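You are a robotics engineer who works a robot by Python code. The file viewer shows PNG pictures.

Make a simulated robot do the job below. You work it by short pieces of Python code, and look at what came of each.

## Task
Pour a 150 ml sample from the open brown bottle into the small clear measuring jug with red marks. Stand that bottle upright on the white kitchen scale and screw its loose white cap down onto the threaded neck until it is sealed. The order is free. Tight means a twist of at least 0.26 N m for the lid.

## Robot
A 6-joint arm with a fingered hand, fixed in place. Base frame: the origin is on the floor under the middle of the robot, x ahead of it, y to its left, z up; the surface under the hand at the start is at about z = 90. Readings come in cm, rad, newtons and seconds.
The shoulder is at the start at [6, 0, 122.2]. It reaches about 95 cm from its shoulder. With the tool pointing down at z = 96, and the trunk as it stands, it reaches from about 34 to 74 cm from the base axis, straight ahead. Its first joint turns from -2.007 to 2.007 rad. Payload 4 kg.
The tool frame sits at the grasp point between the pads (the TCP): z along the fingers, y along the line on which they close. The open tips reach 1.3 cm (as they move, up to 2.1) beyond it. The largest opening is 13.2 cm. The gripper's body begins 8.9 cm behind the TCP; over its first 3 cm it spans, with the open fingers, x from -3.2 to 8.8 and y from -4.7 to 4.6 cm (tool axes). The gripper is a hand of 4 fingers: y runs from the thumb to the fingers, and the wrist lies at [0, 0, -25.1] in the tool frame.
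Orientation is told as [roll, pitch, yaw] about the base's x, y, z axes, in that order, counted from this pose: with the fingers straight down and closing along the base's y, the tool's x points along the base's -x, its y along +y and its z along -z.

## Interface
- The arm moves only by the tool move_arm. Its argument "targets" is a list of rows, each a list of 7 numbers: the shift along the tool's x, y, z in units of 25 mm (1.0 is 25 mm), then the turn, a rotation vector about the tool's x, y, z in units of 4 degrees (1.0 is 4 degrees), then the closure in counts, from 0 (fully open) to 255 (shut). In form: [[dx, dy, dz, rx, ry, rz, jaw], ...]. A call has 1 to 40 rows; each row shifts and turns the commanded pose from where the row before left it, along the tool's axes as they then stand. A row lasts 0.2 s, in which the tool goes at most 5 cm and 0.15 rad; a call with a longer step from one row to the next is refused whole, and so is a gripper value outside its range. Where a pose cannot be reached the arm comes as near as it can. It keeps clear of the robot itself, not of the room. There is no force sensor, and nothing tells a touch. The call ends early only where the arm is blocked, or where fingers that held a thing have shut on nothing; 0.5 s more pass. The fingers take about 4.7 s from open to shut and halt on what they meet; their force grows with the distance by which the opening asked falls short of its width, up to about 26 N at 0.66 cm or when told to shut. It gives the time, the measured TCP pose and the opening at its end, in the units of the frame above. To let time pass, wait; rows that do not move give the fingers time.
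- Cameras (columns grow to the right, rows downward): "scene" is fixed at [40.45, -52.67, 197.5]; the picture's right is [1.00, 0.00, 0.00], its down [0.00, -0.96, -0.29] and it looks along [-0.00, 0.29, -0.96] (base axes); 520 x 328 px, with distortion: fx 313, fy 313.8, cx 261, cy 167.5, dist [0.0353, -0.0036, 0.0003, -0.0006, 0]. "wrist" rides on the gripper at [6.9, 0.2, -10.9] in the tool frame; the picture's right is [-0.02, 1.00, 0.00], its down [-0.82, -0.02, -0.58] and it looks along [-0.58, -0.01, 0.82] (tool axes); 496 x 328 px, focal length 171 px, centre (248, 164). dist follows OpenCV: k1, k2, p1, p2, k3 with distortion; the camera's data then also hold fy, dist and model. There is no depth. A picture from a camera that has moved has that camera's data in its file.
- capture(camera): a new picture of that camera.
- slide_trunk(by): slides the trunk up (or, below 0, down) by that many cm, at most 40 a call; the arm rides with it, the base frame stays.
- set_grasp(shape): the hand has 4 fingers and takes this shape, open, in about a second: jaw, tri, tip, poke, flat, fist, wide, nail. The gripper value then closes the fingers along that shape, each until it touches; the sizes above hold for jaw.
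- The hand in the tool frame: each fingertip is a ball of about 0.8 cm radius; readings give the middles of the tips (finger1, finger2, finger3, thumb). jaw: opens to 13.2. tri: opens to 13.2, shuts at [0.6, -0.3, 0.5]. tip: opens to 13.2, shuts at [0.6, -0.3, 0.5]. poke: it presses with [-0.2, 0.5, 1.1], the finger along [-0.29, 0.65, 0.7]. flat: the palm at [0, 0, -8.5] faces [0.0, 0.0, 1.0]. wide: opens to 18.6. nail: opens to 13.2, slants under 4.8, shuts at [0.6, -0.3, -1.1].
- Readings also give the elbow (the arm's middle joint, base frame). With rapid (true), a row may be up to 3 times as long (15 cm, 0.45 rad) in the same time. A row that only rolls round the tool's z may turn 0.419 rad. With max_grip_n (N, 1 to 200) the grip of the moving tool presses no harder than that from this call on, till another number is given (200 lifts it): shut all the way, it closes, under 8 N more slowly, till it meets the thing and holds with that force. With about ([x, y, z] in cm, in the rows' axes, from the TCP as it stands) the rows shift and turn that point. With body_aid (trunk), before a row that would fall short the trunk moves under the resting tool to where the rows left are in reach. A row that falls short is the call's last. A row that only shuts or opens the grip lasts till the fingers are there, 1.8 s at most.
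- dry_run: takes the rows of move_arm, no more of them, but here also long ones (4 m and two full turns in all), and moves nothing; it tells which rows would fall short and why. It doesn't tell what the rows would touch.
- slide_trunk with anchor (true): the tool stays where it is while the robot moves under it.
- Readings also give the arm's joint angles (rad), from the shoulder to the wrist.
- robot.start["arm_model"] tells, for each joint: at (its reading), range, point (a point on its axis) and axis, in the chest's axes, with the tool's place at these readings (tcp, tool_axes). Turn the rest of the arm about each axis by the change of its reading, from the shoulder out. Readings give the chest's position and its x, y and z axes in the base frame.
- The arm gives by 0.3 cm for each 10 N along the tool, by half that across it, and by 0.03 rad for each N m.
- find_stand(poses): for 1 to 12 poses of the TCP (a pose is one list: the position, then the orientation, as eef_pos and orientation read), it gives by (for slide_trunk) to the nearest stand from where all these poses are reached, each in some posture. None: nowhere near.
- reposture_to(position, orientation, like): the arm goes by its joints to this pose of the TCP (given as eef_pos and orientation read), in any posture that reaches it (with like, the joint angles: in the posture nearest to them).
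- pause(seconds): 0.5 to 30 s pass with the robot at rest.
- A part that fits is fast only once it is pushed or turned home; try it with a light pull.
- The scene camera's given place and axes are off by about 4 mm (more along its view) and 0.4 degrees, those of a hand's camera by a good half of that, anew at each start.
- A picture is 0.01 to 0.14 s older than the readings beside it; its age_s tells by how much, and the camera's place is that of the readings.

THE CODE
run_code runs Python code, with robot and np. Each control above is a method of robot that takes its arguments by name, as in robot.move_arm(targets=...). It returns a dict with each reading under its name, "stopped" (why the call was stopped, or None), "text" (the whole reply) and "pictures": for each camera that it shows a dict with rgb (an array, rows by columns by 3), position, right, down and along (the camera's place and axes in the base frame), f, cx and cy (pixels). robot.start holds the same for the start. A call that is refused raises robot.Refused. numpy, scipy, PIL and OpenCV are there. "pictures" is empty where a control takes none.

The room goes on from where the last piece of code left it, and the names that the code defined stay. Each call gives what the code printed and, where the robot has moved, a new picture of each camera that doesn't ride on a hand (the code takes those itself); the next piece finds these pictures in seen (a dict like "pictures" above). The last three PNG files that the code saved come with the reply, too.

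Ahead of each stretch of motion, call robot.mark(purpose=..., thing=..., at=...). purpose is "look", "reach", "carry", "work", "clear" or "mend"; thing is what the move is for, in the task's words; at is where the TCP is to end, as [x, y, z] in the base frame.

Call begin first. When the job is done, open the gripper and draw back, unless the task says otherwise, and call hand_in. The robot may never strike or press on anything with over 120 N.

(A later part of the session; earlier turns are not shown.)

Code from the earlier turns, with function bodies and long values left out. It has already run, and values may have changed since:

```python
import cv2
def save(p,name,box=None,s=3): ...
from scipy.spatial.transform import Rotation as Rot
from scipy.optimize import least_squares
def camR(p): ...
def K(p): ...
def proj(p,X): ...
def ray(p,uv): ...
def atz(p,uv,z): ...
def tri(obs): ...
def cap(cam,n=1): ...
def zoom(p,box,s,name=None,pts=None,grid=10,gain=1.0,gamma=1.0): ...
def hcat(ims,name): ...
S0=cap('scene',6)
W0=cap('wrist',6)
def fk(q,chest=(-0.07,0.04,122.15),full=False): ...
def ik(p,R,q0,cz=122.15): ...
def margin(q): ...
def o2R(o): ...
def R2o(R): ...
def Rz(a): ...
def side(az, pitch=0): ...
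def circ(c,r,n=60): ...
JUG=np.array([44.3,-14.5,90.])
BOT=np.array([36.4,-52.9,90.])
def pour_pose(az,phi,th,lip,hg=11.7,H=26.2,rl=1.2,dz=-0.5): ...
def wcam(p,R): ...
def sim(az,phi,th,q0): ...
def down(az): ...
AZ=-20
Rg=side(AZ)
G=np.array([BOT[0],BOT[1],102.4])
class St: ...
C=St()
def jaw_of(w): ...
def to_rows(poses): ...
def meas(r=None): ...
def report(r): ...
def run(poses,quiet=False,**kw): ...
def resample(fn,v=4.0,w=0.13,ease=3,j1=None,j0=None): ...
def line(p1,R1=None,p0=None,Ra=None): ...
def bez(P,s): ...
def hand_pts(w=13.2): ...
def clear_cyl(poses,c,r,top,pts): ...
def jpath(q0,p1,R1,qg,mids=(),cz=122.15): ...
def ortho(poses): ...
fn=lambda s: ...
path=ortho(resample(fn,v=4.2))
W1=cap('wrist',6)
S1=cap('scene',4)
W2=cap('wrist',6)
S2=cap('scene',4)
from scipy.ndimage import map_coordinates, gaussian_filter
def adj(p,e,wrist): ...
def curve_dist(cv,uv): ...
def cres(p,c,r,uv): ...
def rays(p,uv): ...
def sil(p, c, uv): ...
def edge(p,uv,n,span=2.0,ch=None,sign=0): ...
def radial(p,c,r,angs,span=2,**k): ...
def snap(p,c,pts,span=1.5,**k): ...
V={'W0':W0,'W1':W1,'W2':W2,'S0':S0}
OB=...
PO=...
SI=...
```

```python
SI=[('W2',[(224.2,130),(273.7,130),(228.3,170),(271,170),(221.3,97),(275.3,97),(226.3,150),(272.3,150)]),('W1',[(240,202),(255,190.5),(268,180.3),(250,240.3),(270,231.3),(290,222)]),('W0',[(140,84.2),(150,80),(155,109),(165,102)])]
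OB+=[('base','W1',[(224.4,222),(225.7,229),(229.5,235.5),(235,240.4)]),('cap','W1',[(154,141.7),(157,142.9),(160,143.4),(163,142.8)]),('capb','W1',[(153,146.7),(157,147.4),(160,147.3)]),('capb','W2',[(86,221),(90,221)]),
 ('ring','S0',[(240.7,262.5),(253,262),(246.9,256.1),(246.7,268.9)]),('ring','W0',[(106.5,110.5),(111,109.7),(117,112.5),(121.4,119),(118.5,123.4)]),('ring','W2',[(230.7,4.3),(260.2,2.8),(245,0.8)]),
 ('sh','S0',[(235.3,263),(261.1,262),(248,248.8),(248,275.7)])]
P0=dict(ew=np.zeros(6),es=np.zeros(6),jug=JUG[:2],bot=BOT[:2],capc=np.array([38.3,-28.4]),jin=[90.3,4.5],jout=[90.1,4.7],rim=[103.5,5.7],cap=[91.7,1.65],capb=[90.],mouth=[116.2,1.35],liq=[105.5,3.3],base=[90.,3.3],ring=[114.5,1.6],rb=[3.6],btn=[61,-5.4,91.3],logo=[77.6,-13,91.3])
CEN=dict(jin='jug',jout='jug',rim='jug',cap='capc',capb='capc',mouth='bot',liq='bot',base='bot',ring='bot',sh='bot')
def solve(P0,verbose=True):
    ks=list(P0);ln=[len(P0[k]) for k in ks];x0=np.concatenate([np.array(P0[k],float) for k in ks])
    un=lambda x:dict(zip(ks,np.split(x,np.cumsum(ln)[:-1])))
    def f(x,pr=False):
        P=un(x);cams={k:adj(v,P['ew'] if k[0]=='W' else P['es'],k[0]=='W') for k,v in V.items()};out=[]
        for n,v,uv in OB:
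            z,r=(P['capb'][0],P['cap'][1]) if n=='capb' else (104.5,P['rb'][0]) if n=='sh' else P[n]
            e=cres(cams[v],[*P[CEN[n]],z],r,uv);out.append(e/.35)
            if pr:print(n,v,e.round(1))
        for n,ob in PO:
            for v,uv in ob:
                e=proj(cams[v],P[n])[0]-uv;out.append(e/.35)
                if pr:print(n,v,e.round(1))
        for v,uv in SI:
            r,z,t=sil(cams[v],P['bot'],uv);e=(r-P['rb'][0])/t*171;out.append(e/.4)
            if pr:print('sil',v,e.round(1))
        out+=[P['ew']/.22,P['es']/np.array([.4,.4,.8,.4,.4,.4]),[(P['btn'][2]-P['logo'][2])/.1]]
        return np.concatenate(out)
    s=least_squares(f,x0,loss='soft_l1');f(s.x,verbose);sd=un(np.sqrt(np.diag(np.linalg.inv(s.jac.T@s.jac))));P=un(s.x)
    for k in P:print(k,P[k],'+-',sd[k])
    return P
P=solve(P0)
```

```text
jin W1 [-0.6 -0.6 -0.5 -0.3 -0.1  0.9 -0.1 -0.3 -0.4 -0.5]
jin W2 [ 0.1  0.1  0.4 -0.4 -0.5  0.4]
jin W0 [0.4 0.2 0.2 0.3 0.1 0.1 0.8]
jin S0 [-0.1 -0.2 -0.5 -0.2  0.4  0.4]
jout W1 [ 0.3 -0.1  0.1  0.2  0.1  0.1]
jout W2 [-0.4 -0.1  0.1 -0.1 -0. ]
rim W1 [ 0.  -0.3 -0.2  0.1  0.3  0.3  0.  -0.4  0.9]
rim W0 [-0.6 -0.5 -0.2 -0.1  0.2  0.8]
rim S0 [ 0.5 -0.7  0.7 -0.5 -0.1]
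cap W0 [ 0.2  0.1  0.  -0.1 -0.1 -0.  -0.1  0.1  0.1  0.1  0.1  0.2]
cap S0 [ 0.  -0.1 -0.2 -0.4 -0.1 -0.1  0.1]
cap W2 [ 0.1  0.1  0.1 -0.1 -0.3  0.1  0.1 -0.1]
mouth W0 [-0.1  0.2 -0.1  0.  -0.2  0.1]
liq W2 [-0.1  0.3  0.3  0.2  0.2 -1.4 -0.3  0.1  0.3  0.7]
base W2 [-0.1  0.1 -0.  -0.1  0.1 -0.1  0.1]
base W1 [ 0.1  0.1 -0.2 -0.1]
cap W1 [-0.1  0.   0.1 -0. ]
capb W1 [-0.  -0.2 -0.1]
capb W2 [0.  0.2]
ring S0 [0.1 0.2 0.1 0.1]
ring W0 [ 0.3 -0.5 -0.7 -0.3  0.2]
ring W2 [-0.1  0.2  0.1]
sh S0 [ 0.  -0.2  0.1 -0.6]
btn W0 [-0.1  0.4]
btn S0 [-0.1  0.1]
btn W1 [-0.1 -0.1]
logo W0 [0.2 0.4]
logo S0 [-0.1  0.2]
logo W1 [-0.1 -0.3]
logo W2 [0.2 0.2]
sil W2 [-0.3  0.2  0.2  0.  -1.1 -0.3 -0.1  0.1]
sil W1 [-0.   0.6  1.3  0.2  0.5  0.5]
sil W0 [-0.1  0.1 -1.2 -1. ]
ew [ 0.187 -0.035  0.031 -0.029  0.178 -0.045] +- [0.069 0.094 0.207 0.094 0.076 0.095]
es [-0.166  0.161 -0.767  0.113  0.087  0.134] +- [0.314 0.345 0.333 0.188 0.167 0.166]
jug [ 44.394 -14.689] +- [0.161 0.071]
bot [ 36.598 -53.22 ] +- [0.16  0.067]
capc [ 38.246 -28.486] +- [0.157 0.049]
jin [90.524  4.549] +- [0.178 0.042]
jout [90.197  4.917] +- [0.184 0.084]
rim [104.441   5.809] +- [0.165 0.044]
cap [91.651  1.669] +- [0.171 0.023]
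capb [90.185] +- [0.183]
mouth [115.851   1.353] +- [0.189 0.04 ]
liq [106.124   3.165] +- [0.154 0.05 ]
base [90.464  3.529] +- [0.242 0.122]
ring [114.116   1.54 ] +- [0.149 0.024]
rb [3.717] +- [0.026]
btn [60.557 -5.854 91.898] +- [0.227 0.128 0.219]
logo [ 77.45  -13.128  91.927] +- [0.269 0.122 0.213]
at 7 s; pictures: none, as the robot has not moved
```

```python
cw=lambda p:adj(p,P['ew'],True); cs=lambda p:adj(p,P['es'],False)
TZ=90.15
def outer(p,v,side_,u0):
    g=p['rgb'].astype(float)[v-1:v+2].mean(0);c=g[:,1]
    us=np.arange(u0-4,u0+4.01,.1)[::-side_];y=np.interp(us,np.arange(496),c);bg=y[:8].mean()
    k=np.argmax(y<bg-22);return us[k]
for v,ul,ur in[(9,233,258.5),(15,233.5,258.5),(20,233.3,259),(25,232.5,260),(30,231.5,261.3),(40,229.6,263.6),(50,227.8,266),(60,226,268.8),(70,224,271.4),(78,222.7,273.4),(84,221.6,275),(88,221.2,275.4),(93,221.2,275.4),(98,221.4,275.2),(108,222,274.8)]:
    r,z,t=sil(cw(W2),P['bot'],[(ul,v),(ur,v)]);print(v,round(outer(W2,v,-1,ul),1),round(outer(W2,v,1,ur),1),r,round(z.mean()-TZ,2),round(r.mean(),2))
r,z,t=sil(cw(W1),P['jug'],[(102.7,80),(103.2,65),(103.6,52),(104.2,35),(104.5,15),(155.5,96),(161.5,85),(169,70),(174.5,57)]);print(r,z-TZ)
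r,z,t=sil(cw(W2),P['jug'],[(48.5,190),(41,178.5),(28,159.5),(11,137.5)]);print(r,z-TZ)
```

```text
9 232.5 258.9 [1.337 1.348] 23.54 1.34
15 232.8 259.3 [1.321 1.352] 23.06 1.34
20 232.6 259.8 [1.373 1.41 ] 22.65 1.39
25 231.4 260.9 [1.492 1.524] 22.23 1.51
30 230.5 262.1 [1.636 1.674] 21.8 1.66
40 229.1 264.5 [1.924 1.952] 20.9 1.94
50 227.4 266.8 [2.216 2.257] 19.95 2.24
60 225.7 269.0 [2.524 2.625] 18.95 2.57
70 224.4 271.5 [2.873 2.989] 17.91 2.93
78 223.6 273.5 [3.128 3.285] 17.03 3.21
84 223.8 274.6 [3.344 3.528] 16.34 3.44
88 217.2 275.4 [3.449 3.609] 15.87 3.53
93 217.2 275.6 [3.519 3.649] 15.27 3.58
98 217.4 275.4 [3.565 3.664] 14.64 3.61
108 218.0 275.4 [3.634 3.696] 13.32 3.67
[4.864 5.086 5.262 5.458 5.709 5.037 5.376 5.674 5.743] [ 0.068  3.553  6.247  9.395 12.609  1.314  4.837  9.067 12.226]
[4.871 5.189 5.61  5.876] [-0.036  2.448  6.177 10.008]
at 7 s; pictures: none, as the robot has not moved
```

```python
BOT=np.array([*P['bot'],TZ]);JUG=np.array([*P['jug'],TZ])
HG=12.2
G=BOT+[0,0,HG]+0.5*Rg[:,2]
robot.mark(purpose='reach',thing='open brown bottle',at=[float(v) for v in G])
pa=C.p.copy()
run(resample(lambda s:(bez([pa,G-6*Rg[:,2],G],s),Rg),v=2.5,j1=jaw_of(9.6)))
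W3=cap('wrist',8);W3['r']=C.r;S3=cap('scene',4);S3['r']=C.r
save(W3,'a.png');zoom(S3,(170,210,290,300),8,'b.png')
```

```text
t 8.8 stop None p [ 37.02 -53.24 102.32] err [-0.048  0.151 -0.03 ] rot err(deg,base) [-0.085 -0.058  0.038] w 8.65 
 q [1.405, 1.23, 0.0, 1.787, 2.082, 1.511, -1.464] chest [-0.07, 0.04, 122.15] tips [[1.76, 5.02, 0.61], [-1.81, 4.96, 0.58], [-1.79, -5.14, 0.59], [1.8, -5.35, 0.56]]
at 9 s; pictures: scene, a.png, b.png
```

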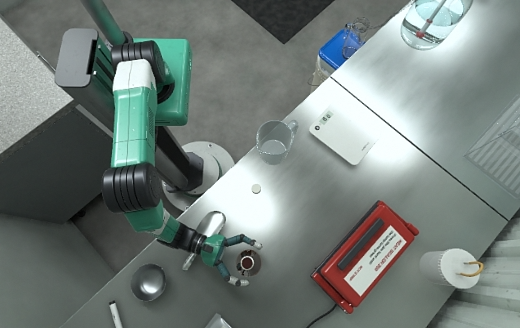

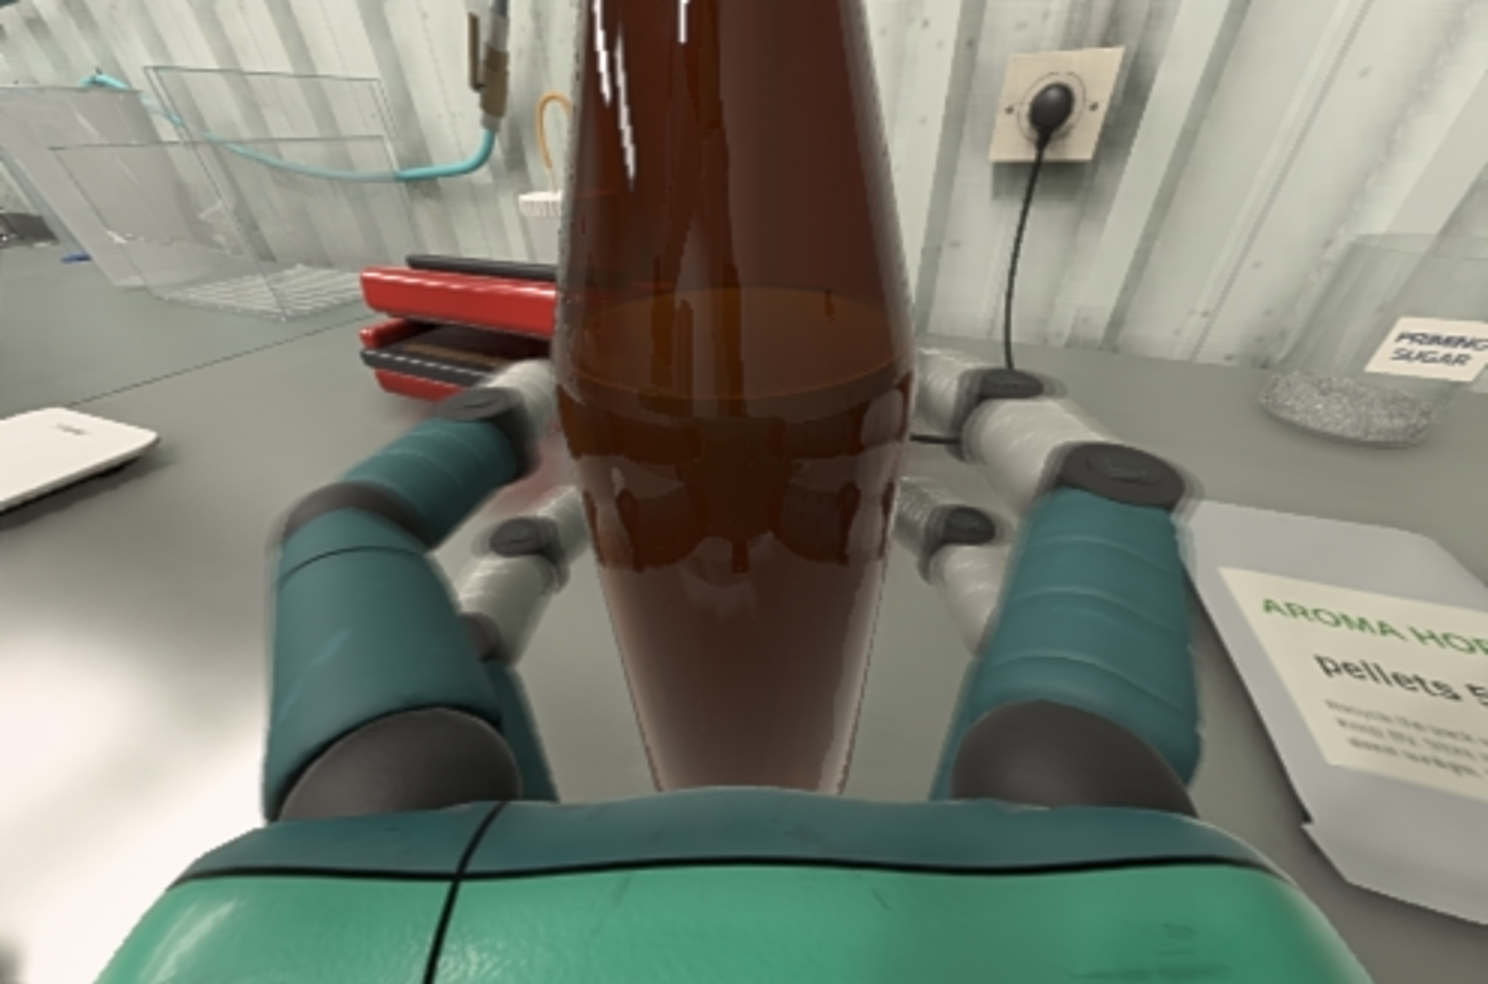

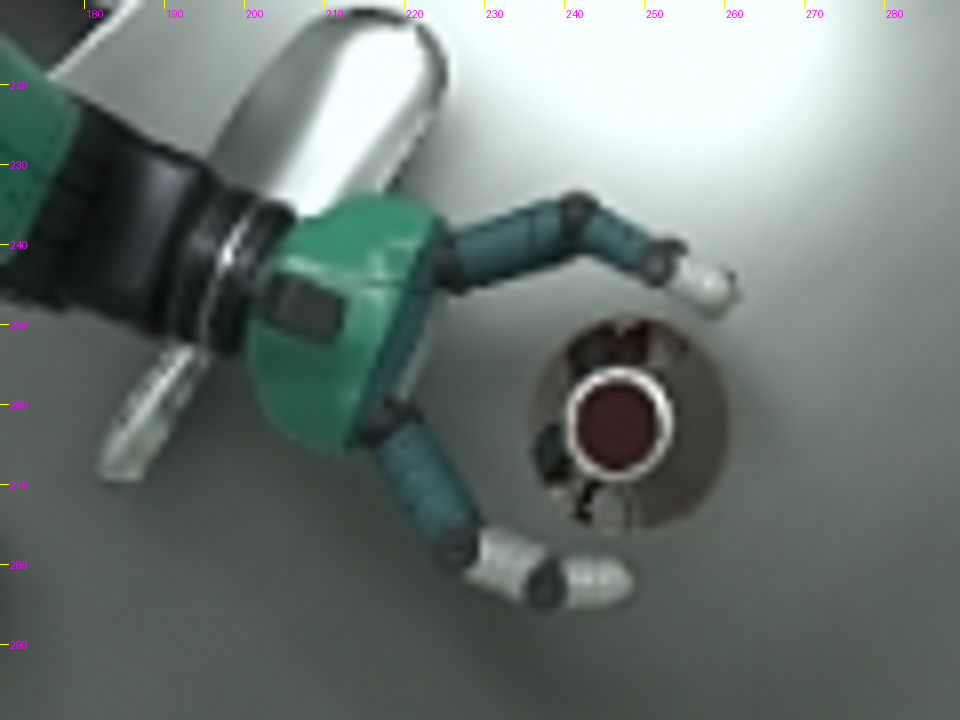

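```python
W3=cap('wrist',10);W3['r']=C.r
run([(C.p,C.R,255)])
W4=cap('wrist',6);W4['r']=C.r;S4=cap('scene',10);S4['r']=C.r
zoom(W3,(175,75,315,155),11,'a.png',gamma=.6,gain=2)
hcat([zoom(W4,(80,0,410,280),3),zoom(S4,(200,220,280,295),7)],'b.png')
```

```text
t 11.0 stop None p [ 37.04 -53.29 102.34] err [-0.028  0.101 -0.01 ] rot err(deg,base) [-0.259 -0.092  0.038] w 6.3 
 q [1.405, 1.23, 0.0, 1.785, 2.082, 1.511, -1.464] chest [-0.06, 0.03, 122.15] tips [[1.84, 3.78, 0.47], [-1.79, 3.74, 0.52], [-1.81, -3.89, 0.5], [1.88, -4.0, 0.52]]
at 11 s; pictures: scene, a.png, b.png
```

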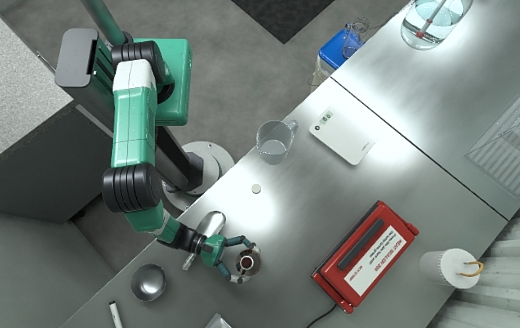

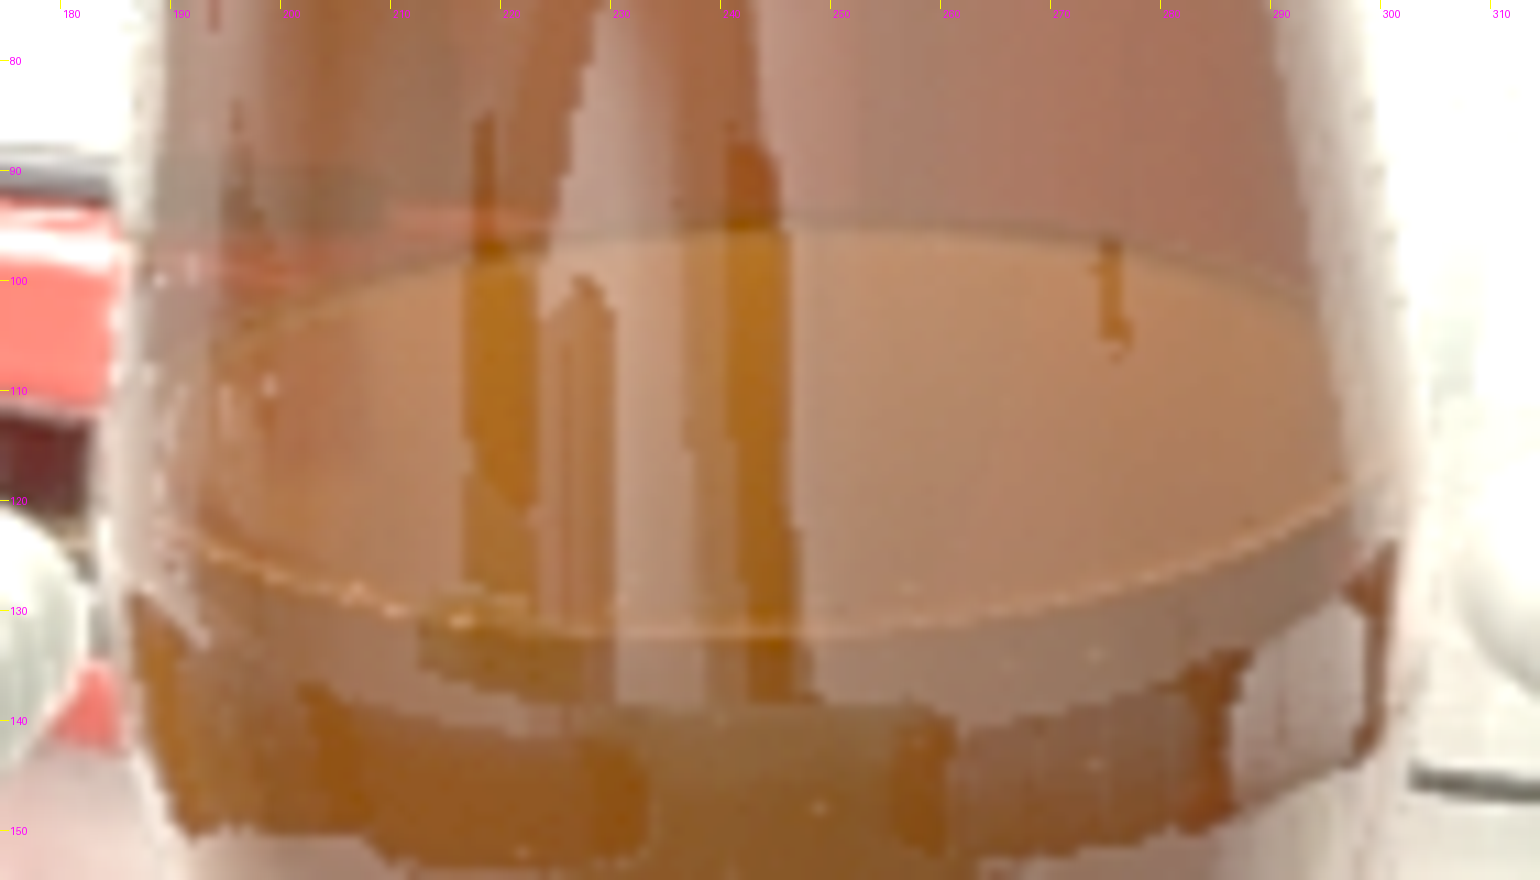

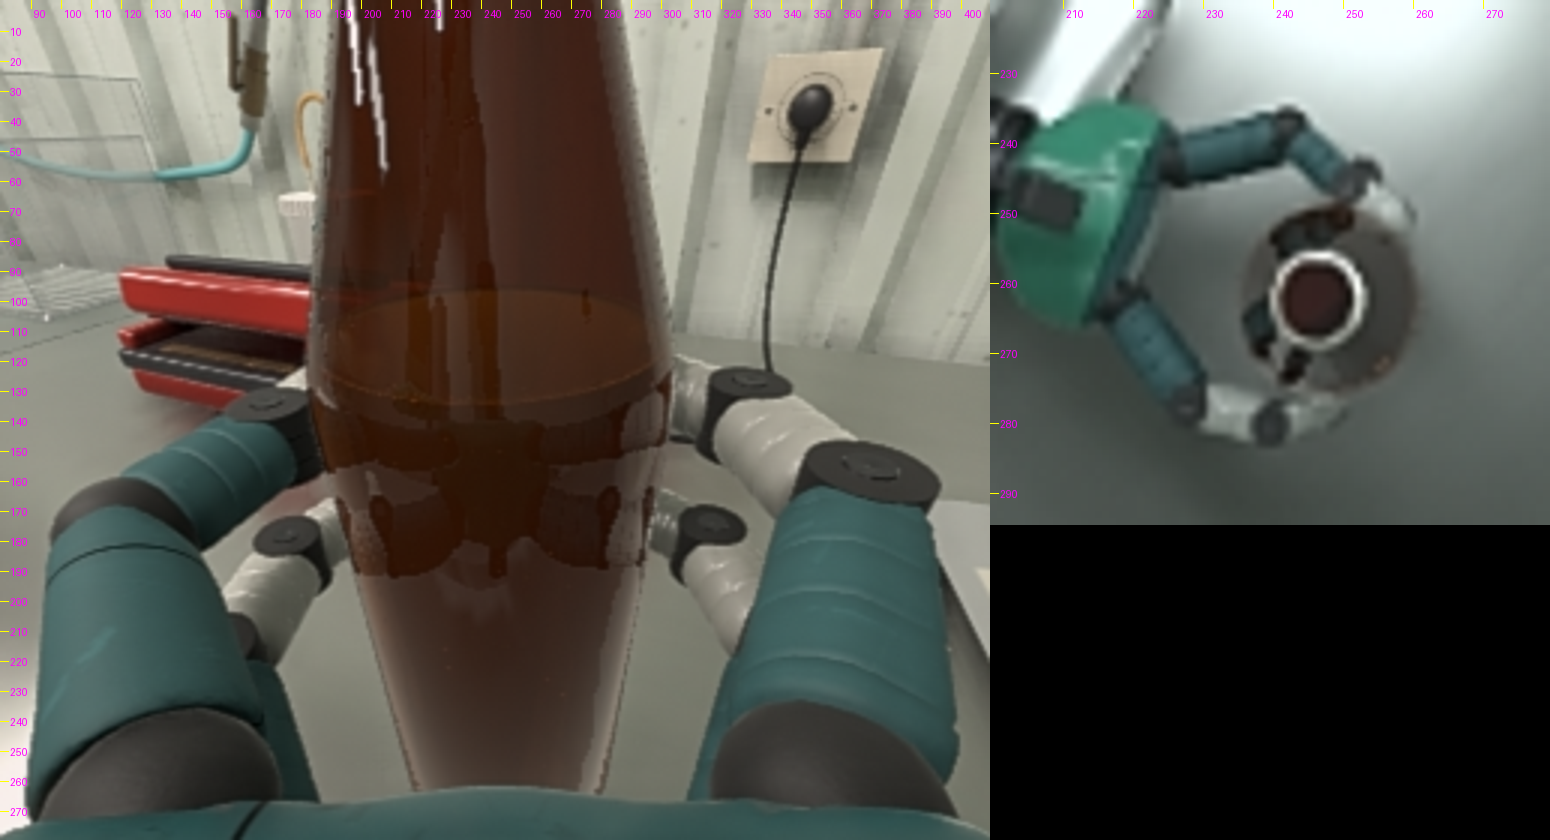

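```python
V['W3']=W3
OB+=[('liq','W3',[(194,107.3),(200,103.3),(210,99.5),(227,96.4),(245,95.3),(260,95.6),(272,96.7),(282,98.8),(291,102.3),(296,118.8),(291,122),(283,126),(270,129.7),(260,131.2),(245,132.2),(230,132),(216,130.8),(206,128.7),(199,126.7),(194,124.7)])]
hcat([zoom(W3,(170,0,230,135),7,gamma=.8),zoom(W3,(265,0,320,135),7,gamma=.8),zoom(W3,(180,135,235,270),7,gamma=.8),zoom(W3,(265,135,315,270),7,gamma=.8)],'a.png')
for v in(5,20,40,60,80,200,220,240,255):
    print(v,W3['rgb'][v,184:226,1] if v<190 else W3['rgb'][v,196:226,1],W3['rgb'][v,278:304,1])
```

```text
5 [199 203 205 204 202 200 202 200 153 126 130  95  50  44 121 221 117  41  35  33  31  32  37  32  30  30  30  30  30  30  31  31  32  32  33  34  33  35  36
  36  38  46] [ 36  45  61  61  64  76  86  93  95 135 175 215 216 213 210 209 207 206 204 201 198 194 192 190 190 193]
20 [199 201 203 202 200 199 195 160 114 112  89  50  38  35  39 118 239 239 119  34  36 104 184 103  37  30  31  30  29  30  30  30  30  30  30  30  31  31  30
  26  32  33] [ 35  35  35  38  55  64  64  74  84  92 106 122 151 207 210 204 201 200 196 192 188 187 187 194 198 198]
40 [193 187 192 194 191 163 138 105  96  64  49  48  50  47  38  32  30  28  28  28  25  28  89 182 180  94  33  26  29  29  29  29  29  30  30  30  30  31  36
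  32  31  34] [ 34  34  34  34  35  35  39  54  63  63  72  82  91 106 121 149 182 193 190 188 191 197 198 199 199 201]
60 [181 186 188 176 147 117  76  80  59  51  54  57  55  51  45  38  32  29  28  27  26  26  26  26  27  41  60  36  26  27  28  28  28  28  28  28  28  29  34
  34  24  30] [ 34  34  34  34  33  34  34  35  35  38  52  56  62  70  79  92 107 113 129 171 200 201 198 198 198 198]
80 [177 175 135 113  99  86  59  52  54  54  53  52  49  45  41  35  33  31  29  28  25  26  28  29  30  30  31  31  32  31  31  31  31  32  33  34  34  33  32
  29  29  29] [ 34  35  34  34  34  34  33  34  34  34  34  36  40  55  57  64  69  78  92  97 107 131 158 193 196 194]
200 [145 145 145 145 144 134 114 112 103  93  85  77  72  66  62  59  56  53  51  50  48  46  45  45  44  43  42  42  41  41] [ 42  43  44  45  46  46  53  68  75  79  86  94 106 119 121 125 130 131 131 131 132 132 131 132 132 131]
220 [142 142 142 142 142 141 142 142 142 143 138 101 112 109  97  89  83  77  73  67  65  62  58  56  54  53  52  50  49  48] [ 55  57  61  75  80  85  92 100 110 125 123  98 128 132 130 129 129 129 129 129 129 129 129 129 129 128]
240 [127 127 127 127 127 127 127 127 128 129 130 130 131 131 132 129 105 103 114 108  99  92  85  80  76  73  70  66  64  62] [ 90  96 101 108 119 128 112  89 122 125 123 123 123 122 122 121 122 122 121 122 122 122 123 124 123 123]
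255 [122 123 122 123 123 123 122 123 123 123 123 123 123 122 124 126 127 127 128 126 101  86 101 112 106  98  92  88  84  80] [118 128 131  90  82 111 120 120 120 120 119 118 118 118 119 119 119 119 119 119 120 120 120 120 120 120]
at 11 s; pictures: a.png
```

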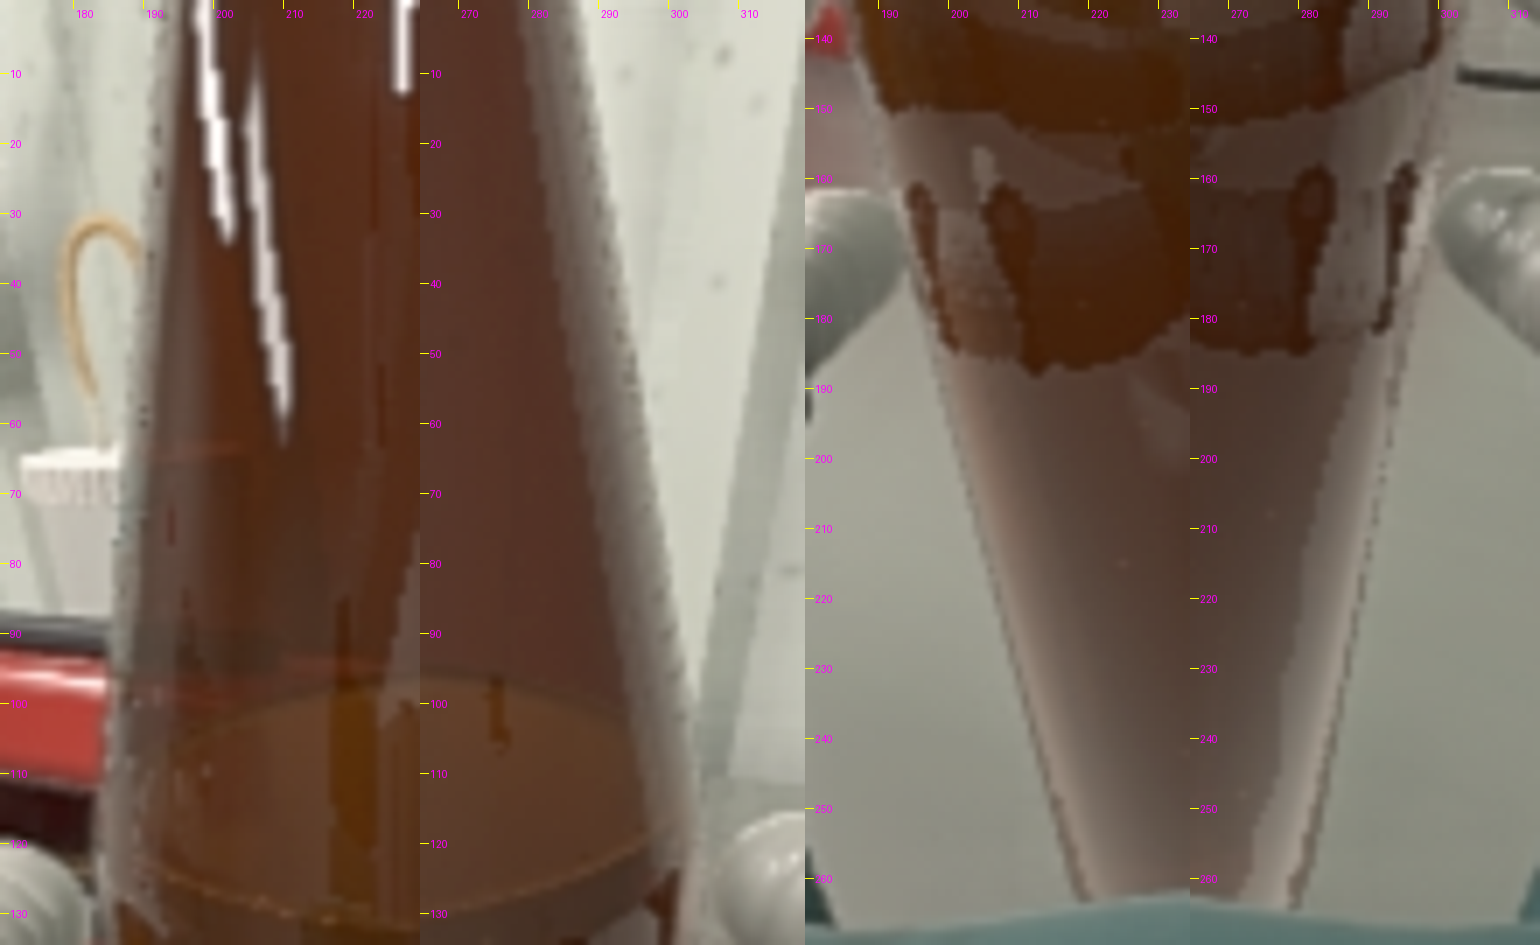

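```python
SI+=[('W3',[(201.2,200),(293.3,200),(206.3,220),(289.5,220),(211.5,240),(285.5,240),(215.7,255),(282.8,255),(196,180),(297.2,180),(188.6,150),(302.3,150)])]
P=solve(P,False)
edges3=[(5,191.7,288),(20,190.9,290.2),(40,189,293.4),(60,187.7,296.9),(80,185.7,300),(100,184.2,302.7),(115,183,304.3),(125,183,304.7),(140,186.2,303.8)]
for v,ul,ur in edges3:
    r,z,t=sil(cw(W3),P['bot'],[(ul,v),(ur,v)]);print(v,r,round(z.mean()-P['capb'][0],2),round(r.mean(),2))
```

```text
ew [ 0.101 -0.098 -0.054  0.071  0.08  -0.16 ] +- [0.051 0.064 0.212 0.063 0.057 0.079]
es [-0.236  0.151 -0.929  0.092  0.046  0.024] +- [0.322 0.34  0.315 0.185 0.17  0.161]
jug [ 44.412 -14.665] +- [0.165 0.068]
bot [ 36.528 -53.212] +- [0.158 0.056]
capc [ 38.234 -28.462] +- [0.159 0.049]
jin [90.606  4.56 ] +- [0.177 0.04 ]
jout [90.345  4.988] +- [0.178 0.089]
rim [104.484   5.815] +- [0.168 0.043]
cap [91.753  1.676] +- [0.166 0.023]
capb [90.277] +- [0.177]
mouth [115.849   1.352] +- [0.187 0.041]
liq [106.16    3.253] +- [0.155 0.026]
base [90.62  3.62] +- [0.232 0.135]
ring [114.16   1.55] +- [0.152 0.028]
rb [3.693] +- [0.024]
btn [60.643 -5.828 91.92 ] +- [0.226 0.133 0.219]
logo [ 77.547 -13.14   91.953] +- [0.26  0.116 0.211]
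5 [2.074 2.084] 20.41 2.08
20 [2.208 2.233] 19.92 2.22
40 [2.439 2.46 ] 19.21 2.45
60 [2.664 2.722] 18.44 2.69
80 [2.944 2.992] 17.59 2.97
100 [3.228 3.269] 16.67 3.25
115 [3.464 3.475] 15.93 3.47
125 [3.591 3.586] 15.39 3.59
140 [3.626 3.684] 14.49 3.65
at 11 s; pictures: none, as the robot has not moved
```

```python
TZ=90.25;H=25.6;RL=1.12
BOT=np.array([*P['bot'],TZ]);JUG=np.array([*P['jug'],TZ])
ph=np.array([0.3,0.8,14.5,15.39,15.93,16.67,17.59,18.44,19.21,20.41,22.7,23.2,H]);pr=np.array([3.4,3.69,3.69,3.59,3.47,3.25,2.97,2.69,2.45,2.08,1.40,1.34,1.34])
hh=np.arange(0.3,H,0.02)+.01
def vol(th,lev,wall=.22): # liquid below the plane  h cos th - s sin th = lev
    r=np.interp(hh,ph,pr)-wall;t=np.radians(max(th,1e-3));s=np.clip((hh*np.cos(t)-lev)/np.sin(t)/r,-1,1)
    return (r*r*(np.arccos(s)-s*np.sqrt(1-s*s))).sum()*.02
liplev=lambda th:H*np.cos(np.radians(th))-RL*np.sin(np.radians(th))
V0=vol(0,15.9);print(V0,vol(0,H))
print([(th,round(V0-vol(th,liplev(th)))) for th in np.arange(70,88,1.)])
from scipy.optimize import brentq
print([(th,round(brentq(lambda l:vol(th,l)-V0,-5,30)-liplev(th),2)) for th in(40,50,60,65,70,74)])
# bottle axis in the hand, from the outline in the wrist picture
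def sil_pts(p,ref=None):
    out=[]
    for v,ul,ur in[(5,191.7,288),(20,190.9,290.2),(40,189,293.4),(60,187.7,296.9),(80,185.7,300),(200,201.2,293.3),(220,206.3,289.5),(240,211.5,285.5),(255,215.7,282.8)]:
        for sd,u0 in((-1,ul),(1,ur)):
            c=p['rgb'][v].astype(float).mean(1);us=np.arange(u0-8,u0+8.01,.1)[::-sd];y=np.interp(us,np.arange(496),c)
            k=np.argmax(y[15:]<y[:-15]-12);out.append((us[k+15],v))
    return np.array(out)
def fit_axis(p,pts,pose):
    c=cw(p);tp,tR=pose;o=tR.T@(c['position']-tp);v=rays(c,pts)@tR
    def f(x):
        a=np.array([0,x[0],x[1]]);d=np.array([1,x[2],x[3]]);d/=np.linalg.norm(d)
        vp=v-np.outer(v@d,d);w=a-o;wp=w-(w@d)*d;t=(vp@wp)/(vp*vp).sum(1);X=o+v*t[:,None]-a;h=X@d
        return np.linalg.norm(X-np.outer(h,d),axis=1)-np.interp(h+12.08,ph,pr)
    s=least_squares(f,[0,-.5,0,0],loss='soft_l1',f_scale=.02);print('y,z',s.x[:2],'lean deg',np.degrees(s.x[2:]),'res',np.median(np.abs(s.fun)).round(3));return s.x
x3=fit_axis(W3,sil_pts(W3),meas(W3['r']));x4=fit_axis(W4,sil_pts(W4),meas(W4['r']))
```

```text
585.912154120841 709.8214774134094
[(np.float64(70.0), -93), (np.float64(71.0), -87), (np.float64(72.0), -80), (np.float64(73.0), -72), (np.float64(74.0), -63), (np.float64(75.0), -52), (np.float64(76.0), -39), (np.float64(77.0), -24), (np.float64(78.0), -7), (np.float64(79.0), 15), (np.float64(80.0), 41), (np.float64(81.0), 70), (np.float64(82.0), 103), (np.float64(83.0), 137), (np.float64(84.0), 172), (np.float64(85.0), 208), (np.float64(86.0), 244), (np.float64(87.0), 281)]
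[(40, np.float64(-6.53)), (50, np.float64(-5.1)), (60, np.float64(-3.47)), (65, np.float64(-2.59)), (70, np.float64(-1.67)), (74, np.float64(-0.89))]
y,z [ 0.147 -0.54 ] lean deg [ 0.025 -0.404] res 0.009
y,z [ 0.076 -0.65 ] lean deg [ 0.069 -0.405] res 0.008
at 11 s; pictures: none, as the robot has not moved
```

```python
HGm=12.08;PHI=50;AZP=80
def bottle_pts(x=x4):
    a=np.linspace(0,2*np.pi,24,endpoint=False);out=[]
    for h in np.r_[0,5,10,np.arange(14,H,.5),H]:
        r=np.interp(h,ph[1:],pr[1:])+(.35 if 23.4<h<24.2 else 0);out.append(np.c_[np.full(24,h-HGm),x[0]+r*np.cos(a),x[1]+r*np.sin(a)])
    return np.vstack(out)
def tiltR(az,th):
    d=Rz(az+PHI)@np.array([1.,0,0]);return Rot.from_rotvec(np.cross([0,0,1],d)*np.radians(th)).as_matrix()@side(az)
dP=Rz(AZP+PHI)@np.array([1.,0,0])
LIPt=np.array([H-HGm,x4[0],x4[1]])+RL*(side(AZP).T@dP)
def ppose(th,lz=107.2,back=1.5):
    R=tiltR(AZP,th);lip=np.array([JUG[0],JUG[1],lz])-back*dP;return lip-R@LIPt,R
sm=lambda s:(lambda t:t*t*(3-2*t))(np.clip(s,0,1))
L1=G+[0,0,3.0]
pe,Re=ppose(66,109.0)
def carry(s): return bez([L1,L1+[3,3,2],pe-9*dP+[0,0,2],pe],s),tiltR(AZ+(AZP-AZ)*np.sin(min(1,s/.9)*np.pi/2),66*np.clip((s-.25)/.75,0,1)**1.5)
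pts=[carry(s) for s in np.linspace(0,1,21)]
q=np.array(C.r['joint angles'])
for p,R in pts+[ppose(72,108),ppose(77),ppose(84)]:
    q,e=ik(p,R,q);B=bottle_pts()@R.T+p
    print(p,round(np.degrees(np.arccos(R[2,0]))),'minz',B[:,2].min().round(1),'jug',clear_cyl([(p,R)],JUG,6.0,104.6,bottle_pts()),clear_cyl([(p,R)],JUG,7,104.6,hand_pts(9)),'sealer',(((B[:,:2]-[56.4,-56.4])@[-.704,.71]).min()).round(1),round(margin(q),2))
robot.mark(purpose='carry',thing='open brown bottle',at=[float(v) for v in pe])
run(resample(line(L1),v=1.2,ease=2))
W5=cap('wrist',4);W5['r']=C.r;x5=fit_axis(W5,sil_pts(W5),meas());save(W5,'a.png')
```

```text
[ 37.068 -53.391 105.35 ] 0 minz 93.3 jug 29.73 26.09 sealer 12.6 0.51
[ 37.636 -52.829 105.626] 0 minz 93.5 jug 29.14 25.67 sealer 12.6 0.52
[ 38.422 -52.058 105.855] 0 minz 93.8 jug 28.37 24.67 sealer 12.5 0.5
[ 39.393 -51.097 106.038] 0 minz 94.0 jug 27.32 23.54 sealer 12.4 0.46
[ 40.518 -49.967 106.179] 0 minz 94.1 jug 26.16 22.36 sealer 12.3 0.4
[ 41.765 -48.688 106.278] 0 minz 94.2 jug 24.8 21.14 sealer 12.3 0.33
[ 43.104 -47.279 106.338] 1 minz 94.2 jug 23.41 19.94 sealer 12.1 0.26
[ 44.503 -45.76  106.36 ] 3 minz 94.1 jug 22.01 18.76 sealer 11.8 0.2
[ 45.929 -44.153 106.346] 6 minz 94.0 jug 20.42 17.51 sealer 11.4 0.14
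[ 47.353 -42.476 106.299] 9 minz 93.9 jug 18.78 16.02 sealer 10.9 0.08
[ 48.742 -40.75  106.22 ] 13 minz 93.7 jug 17.16 14.53 sealer 10.4 0.02
[ 50.065 -38.994 106.11 ] 17 minz 93.6 jug 15.57 13.04 sealer 9.8 -0.04
[ 51.291 -37.229 105.973] 21 minz 93.5 jug 14.02 11.58 sealer 9.4 -0.04
[ 52.389 -35.476 105.809] 26 minz 93.5 jug 12.49 10.18 sealer 9.0 -0.04
[ 53.326 -33.753 105.621] 31 minz 93.6 jug 11.01 8.84 sealer 8.7 0.05
[ 54.072 -32.081 105.411] 36 minz 93.8 jug 9.53 7.62 sealer 8.6 0.14
[ 54.594 -30.48  105.18 ] 41 minz 94.0 jug 7.98 6.48 sealer 8.6 0.24
[ 54.863 -28.97  104.931] 47 minz 94.4 jug 6.36 5.4 sealer 8.9 0.36
[ 54.845 -27.572 104.664] 53 minz 94.9 jug 4.63 4.36 sealer 9.5 0.49
[ 54.511 -26.304 104.383] 60 minz 95.5 jug 2.83 3.38 sealer 10.2 0.62
[ 53.828 -25.188 104.089] 66 minz 96.3 jug 0.98 2.46 sealer 11.3 0.74
[ 54.113 -25.528 104.434] 72 minz 97.7 jug 0.81 3.3 sealer 10.8 0.82
[ 54.281 -25.728 104.786] 77 minz 99.0 jug 0.61 3.94 sealer 10.6 0.86
[ 54.407 -25.877 106.427] 84 minz 102.0 jug 1.24 4.72 sealer 10.6 0.73
t 12.2 stop None p [ 37.14 -53.33 105.27] err [ 0.072  0.061 -0.08 ] rot err(deg,base) [-0.027 -0.037 -0.077] w 6.29 
 q [1.405, 1.159, 0.0, 1.834, 2.082, 1.499, -1.442] chest [-0.04, -0.0, 122.14] tips [[1.84, 3.78, 0.47], [-1.79, 3.74, 0.52], [-1.81, -3.89, 0.5], [1.88, -4.0, 0.52]]
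y,z [-0.017 -0.728] lean deg [ 0.089 -0.319] res 0.007
at 12 s; pictures: scene, a.png
```

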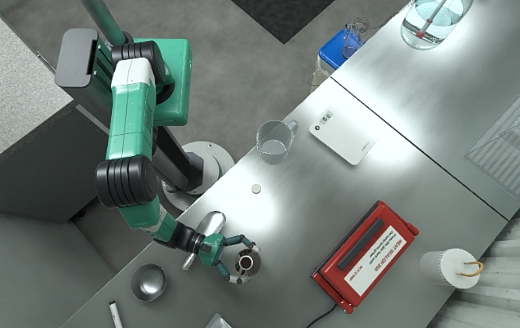

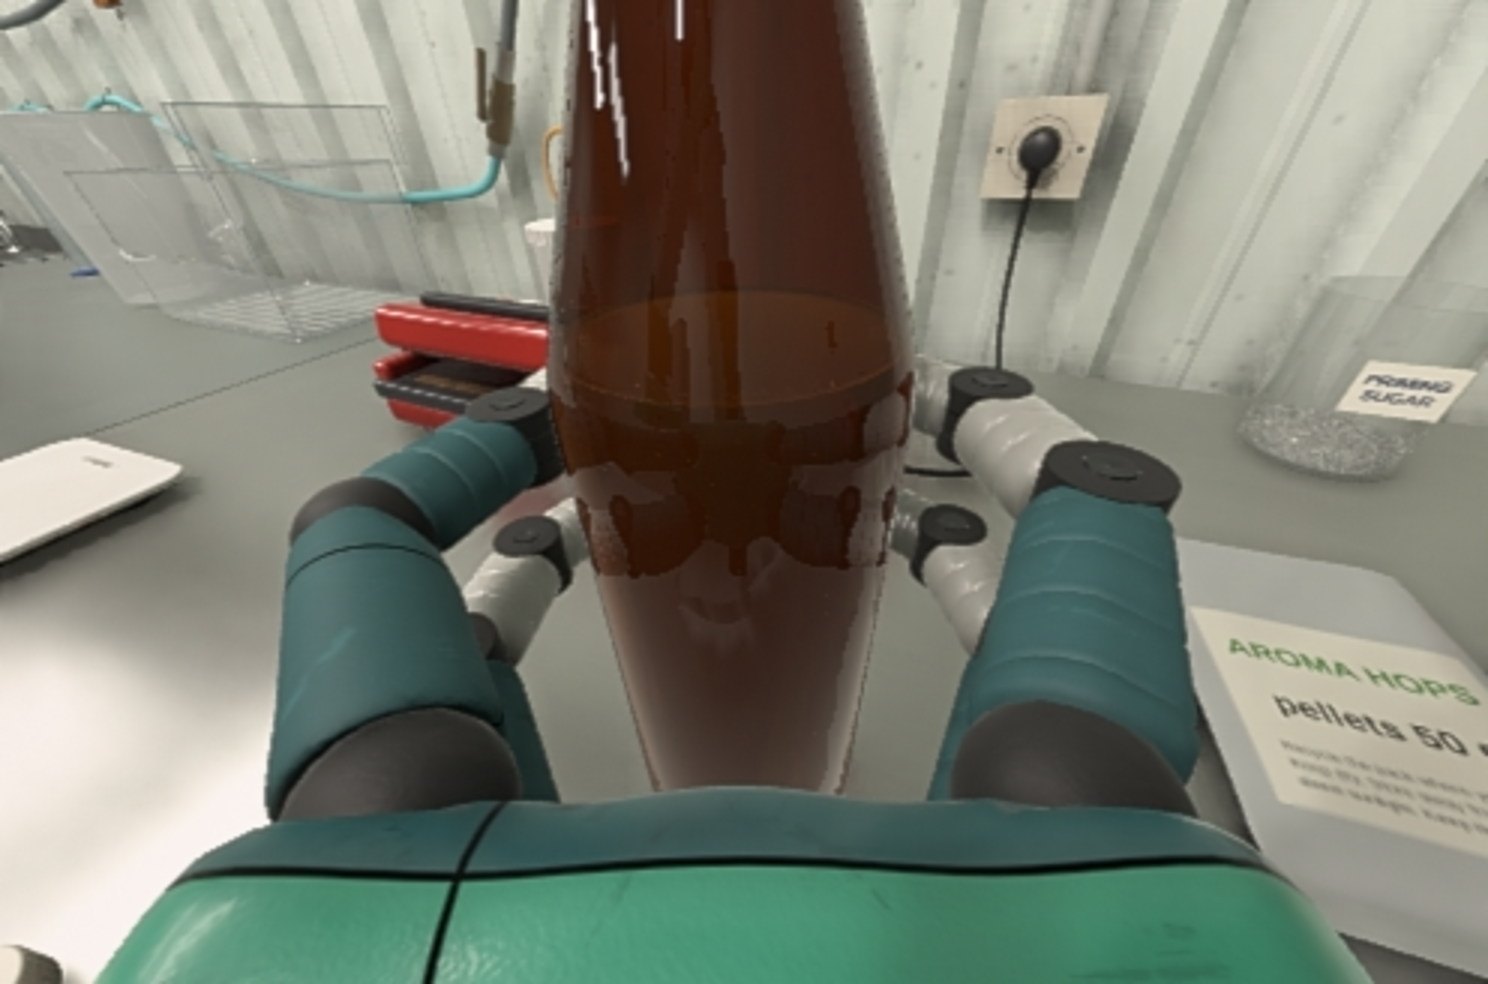

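```python
LIPt=np.array([H-HGm-.03,x5[0],x5[1]])+RL*(side(AZP).T@dP)
pe,Re=ppose(62,110.8)
def carry(s): return bez([L1,L1+[2,6,1],pe-7*dP+[-2,0,1.5],pe],s),tiltR(AZ+(AZP-AZ)*s,62*np.clip((s-.25)/.75,0,1)**1.4)
path=ortho(resample(carry,v=2.5,w=.10,ease=4))
q=np.array(C.r['joint angles']);mm=9
for p,R,j in path:
    q,e=ik(p,R,q);mm=min(mm,margin(q))
cl=clear_cyl(path,JUG,6.0,104.6,bottle_pts());ch=clear_cyl(path,JUG,7,104.6,hand_pts(9));mz=min((bottle_pts()@R.T+p)[:,2].min() for p,R,j in path)
t=robot.dry_run(targets=to_rows(path))['text'];print(len(path),mm,cl,ch,mz,t)
if mm>.15 and cl>1 and ch>1.5 and 'every row' in t:
    robot.mark(purpose='carry',thing='open brown bottle',at=[float(v) for v in pe])
    run(path)
    W6=cap('wrist',8);W6['r']=C.r;S6=cap('scene',8);S6['r']=C.r;x6=fit_axis(W6,sil_pts(W6),meas());save(W6,'a.png')
    p,R=meas();zoom(S6,(235,100,335,200),9,'b.png',pts=np.vstack([proj(cs(S6),p+R@LIPt),proj(cs(S6),circ([*P['jug'],P['rim'][0]],P['rim'][1]))]))
```

```text
25 0.46782690462159504 1.82 1.81 93.31161800742463 every row is in reach
fingertips at the last pose, as now bent (base frame): [[55.7, -22.6, 108.2], [57.7, -25.1, 106.5], [52.1, -26.2, 101.2], [50.0, -23.7, 102.9]]
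t 17.6 stop None p [ 53.79 -24.54 104.98] err [ 0.121  0.272 -0.074] rot err(deg,base) [ 0.024 -0.002  0.201] w 6.3 
 q [0.846, 1.011, 0.0, 1.426, 0.923, 1.321, -1.855] chest [0.08, -0.0, 122.25] tips [[1.8, 3.75, 0.42], [-1.79, 3.74, 0.52], [-1.79, -4.11, 0.49], [1.75, -4.08, 0.55]]
y,z [-0.034 -0.872] lean deg [-0.177  1.134] res 0.015
at 18 s; pictures: scene, a.png, b.png
```

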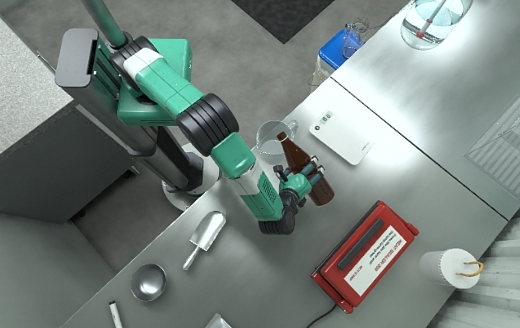

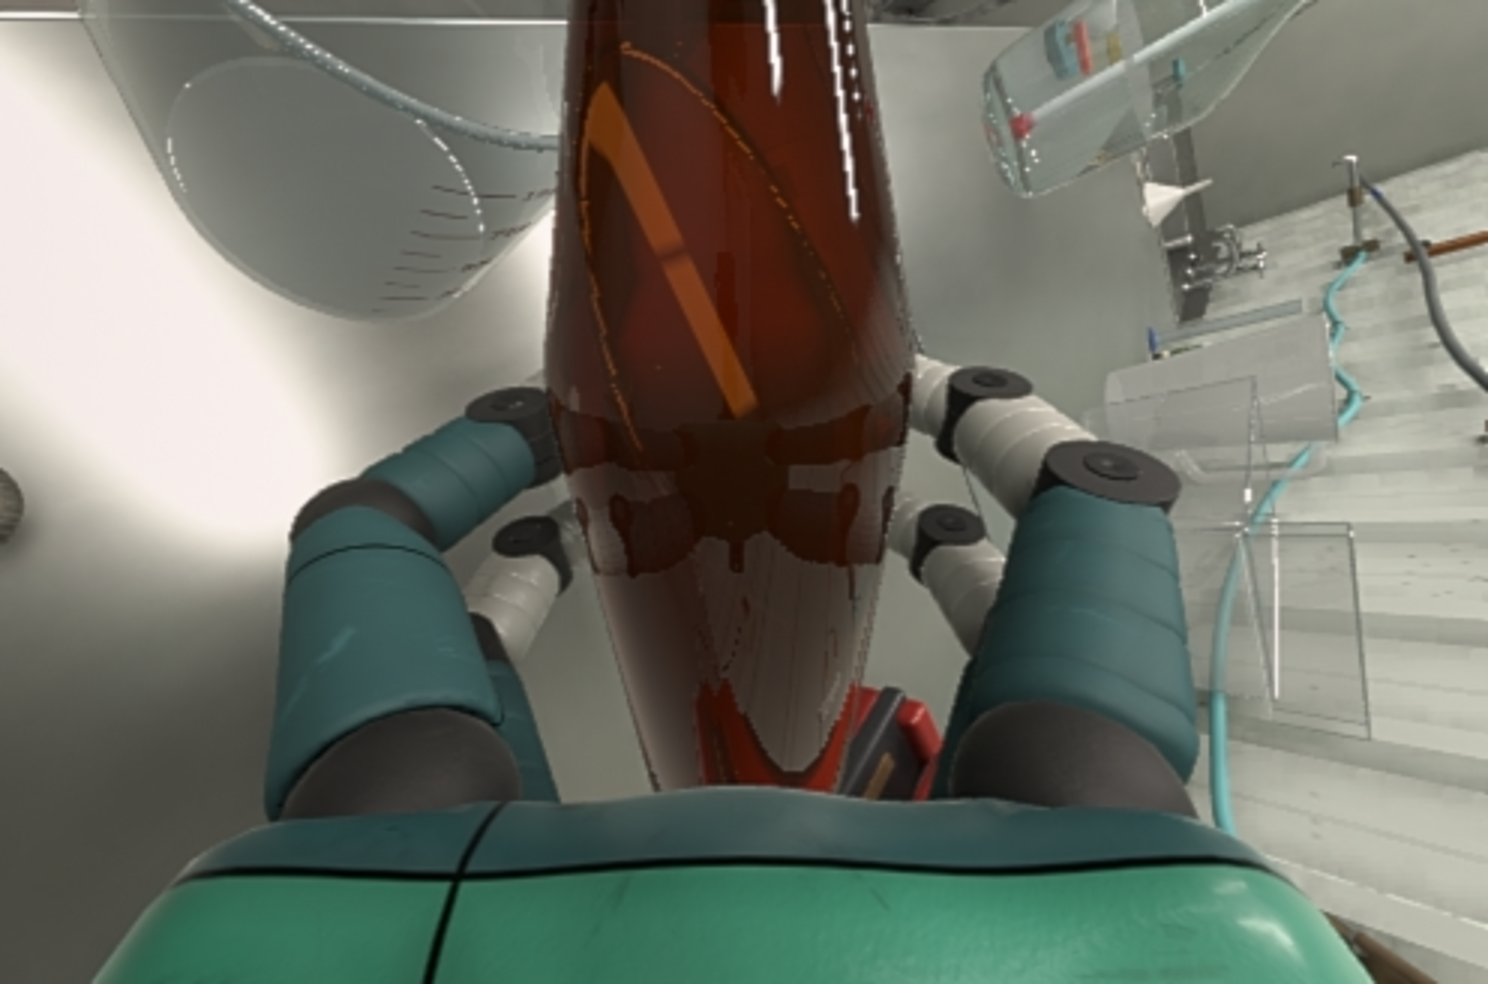

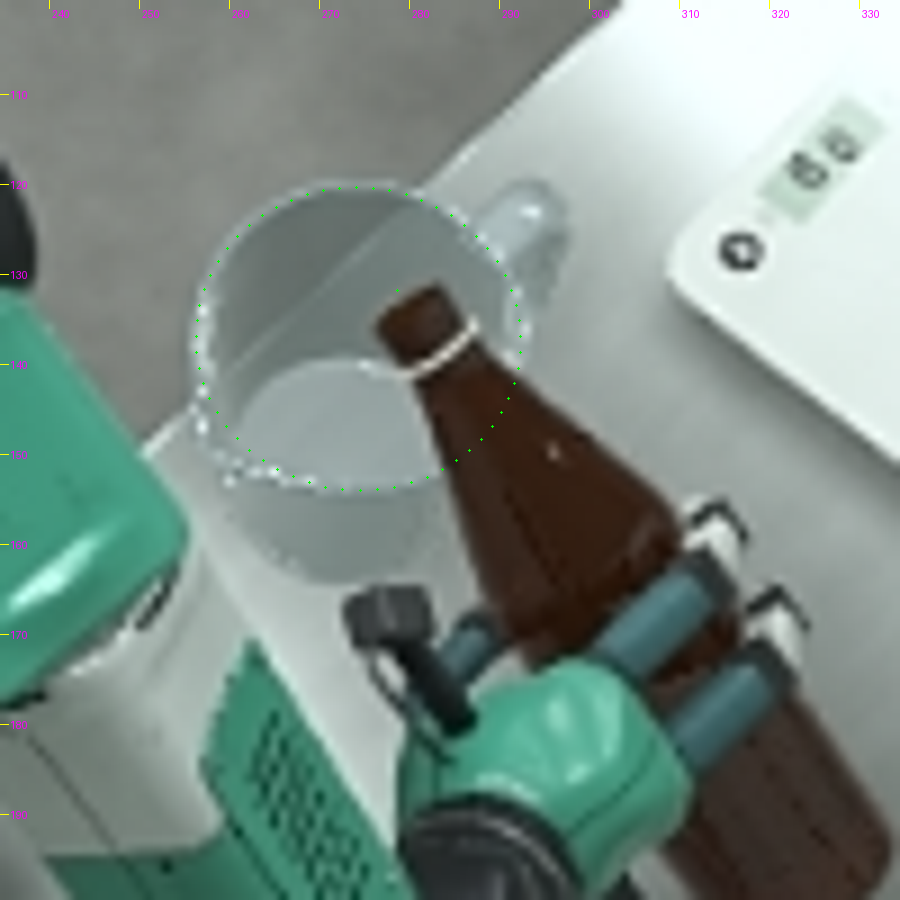

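```python
zoom(W6,(105,40,195,115),14,'a.png',grid=5)
def bpose(x,pose,dx=0):
    p,R=pose;d=np.array([1,x[2],x[3]]);d/=np.linalg.norm(d);return p+R@(np.array([dx,x[0],x[1]])-12.1*d),R@d
def bcirc(b,h,r,n=40):
    o,d=b;u=np.cross(d,[0.3,0.5,0.1]);u/=np.linalg.norm(u);v=np.cross(d,u);a=np.linspace(0,2*np.pi,n,endpoint=False)
    return o+h*d+r*(np.outer(np.cos(a),u)+np.outer(np.sin(a),v))
ims=[]
for x in(x5,x6):
    b=bpose(x,meas());ims.append(zoom(S6,(265,120,345,215),9,pts=proj(cs(S6),np.vstack([bcirc(b,h,r) for h,r in[(H,1.35),(23.9,1.6),(14.5,3.69),(0.3,3.6)]]))))
hcat(ims,'b.png')
print(np.c_[sil_pts(W5),sil_pts(W6)[:,0]])
zoom(W6,(20,0,200,115),8,'c.png',pts=np.vstack([proj(cw(W6),circ([*P['jug'],P[k][0]],P[k][1],100)) for k in('jin','jout','rim')]))
```

```text
[[188.9   5.  189.4]
 [288.2   5.  292.6]
 [188.1  20.  187.2]
 [290.6  20.  290.7]
 [186.7  40.  185.9]
 [293.5  40.  293.6]
 [182.4  60.  184.7]
 [296.8  60.  296.7]
 [181.7  80.  183.1]
 [299.8  80.  299.7]
 [199.5 200.  202.5]
 [292.8 200.  292.2]
 [205.1 220.  205. ]
 [289.4 220.  288.7]
 [210.5 240.  210.3]
 [285.5 240.  292. ]
 [214.6 255.  214.5]
 [282.6 255.  284.8]]
at 18 s; pictures: a.png, b.png, c.png
```

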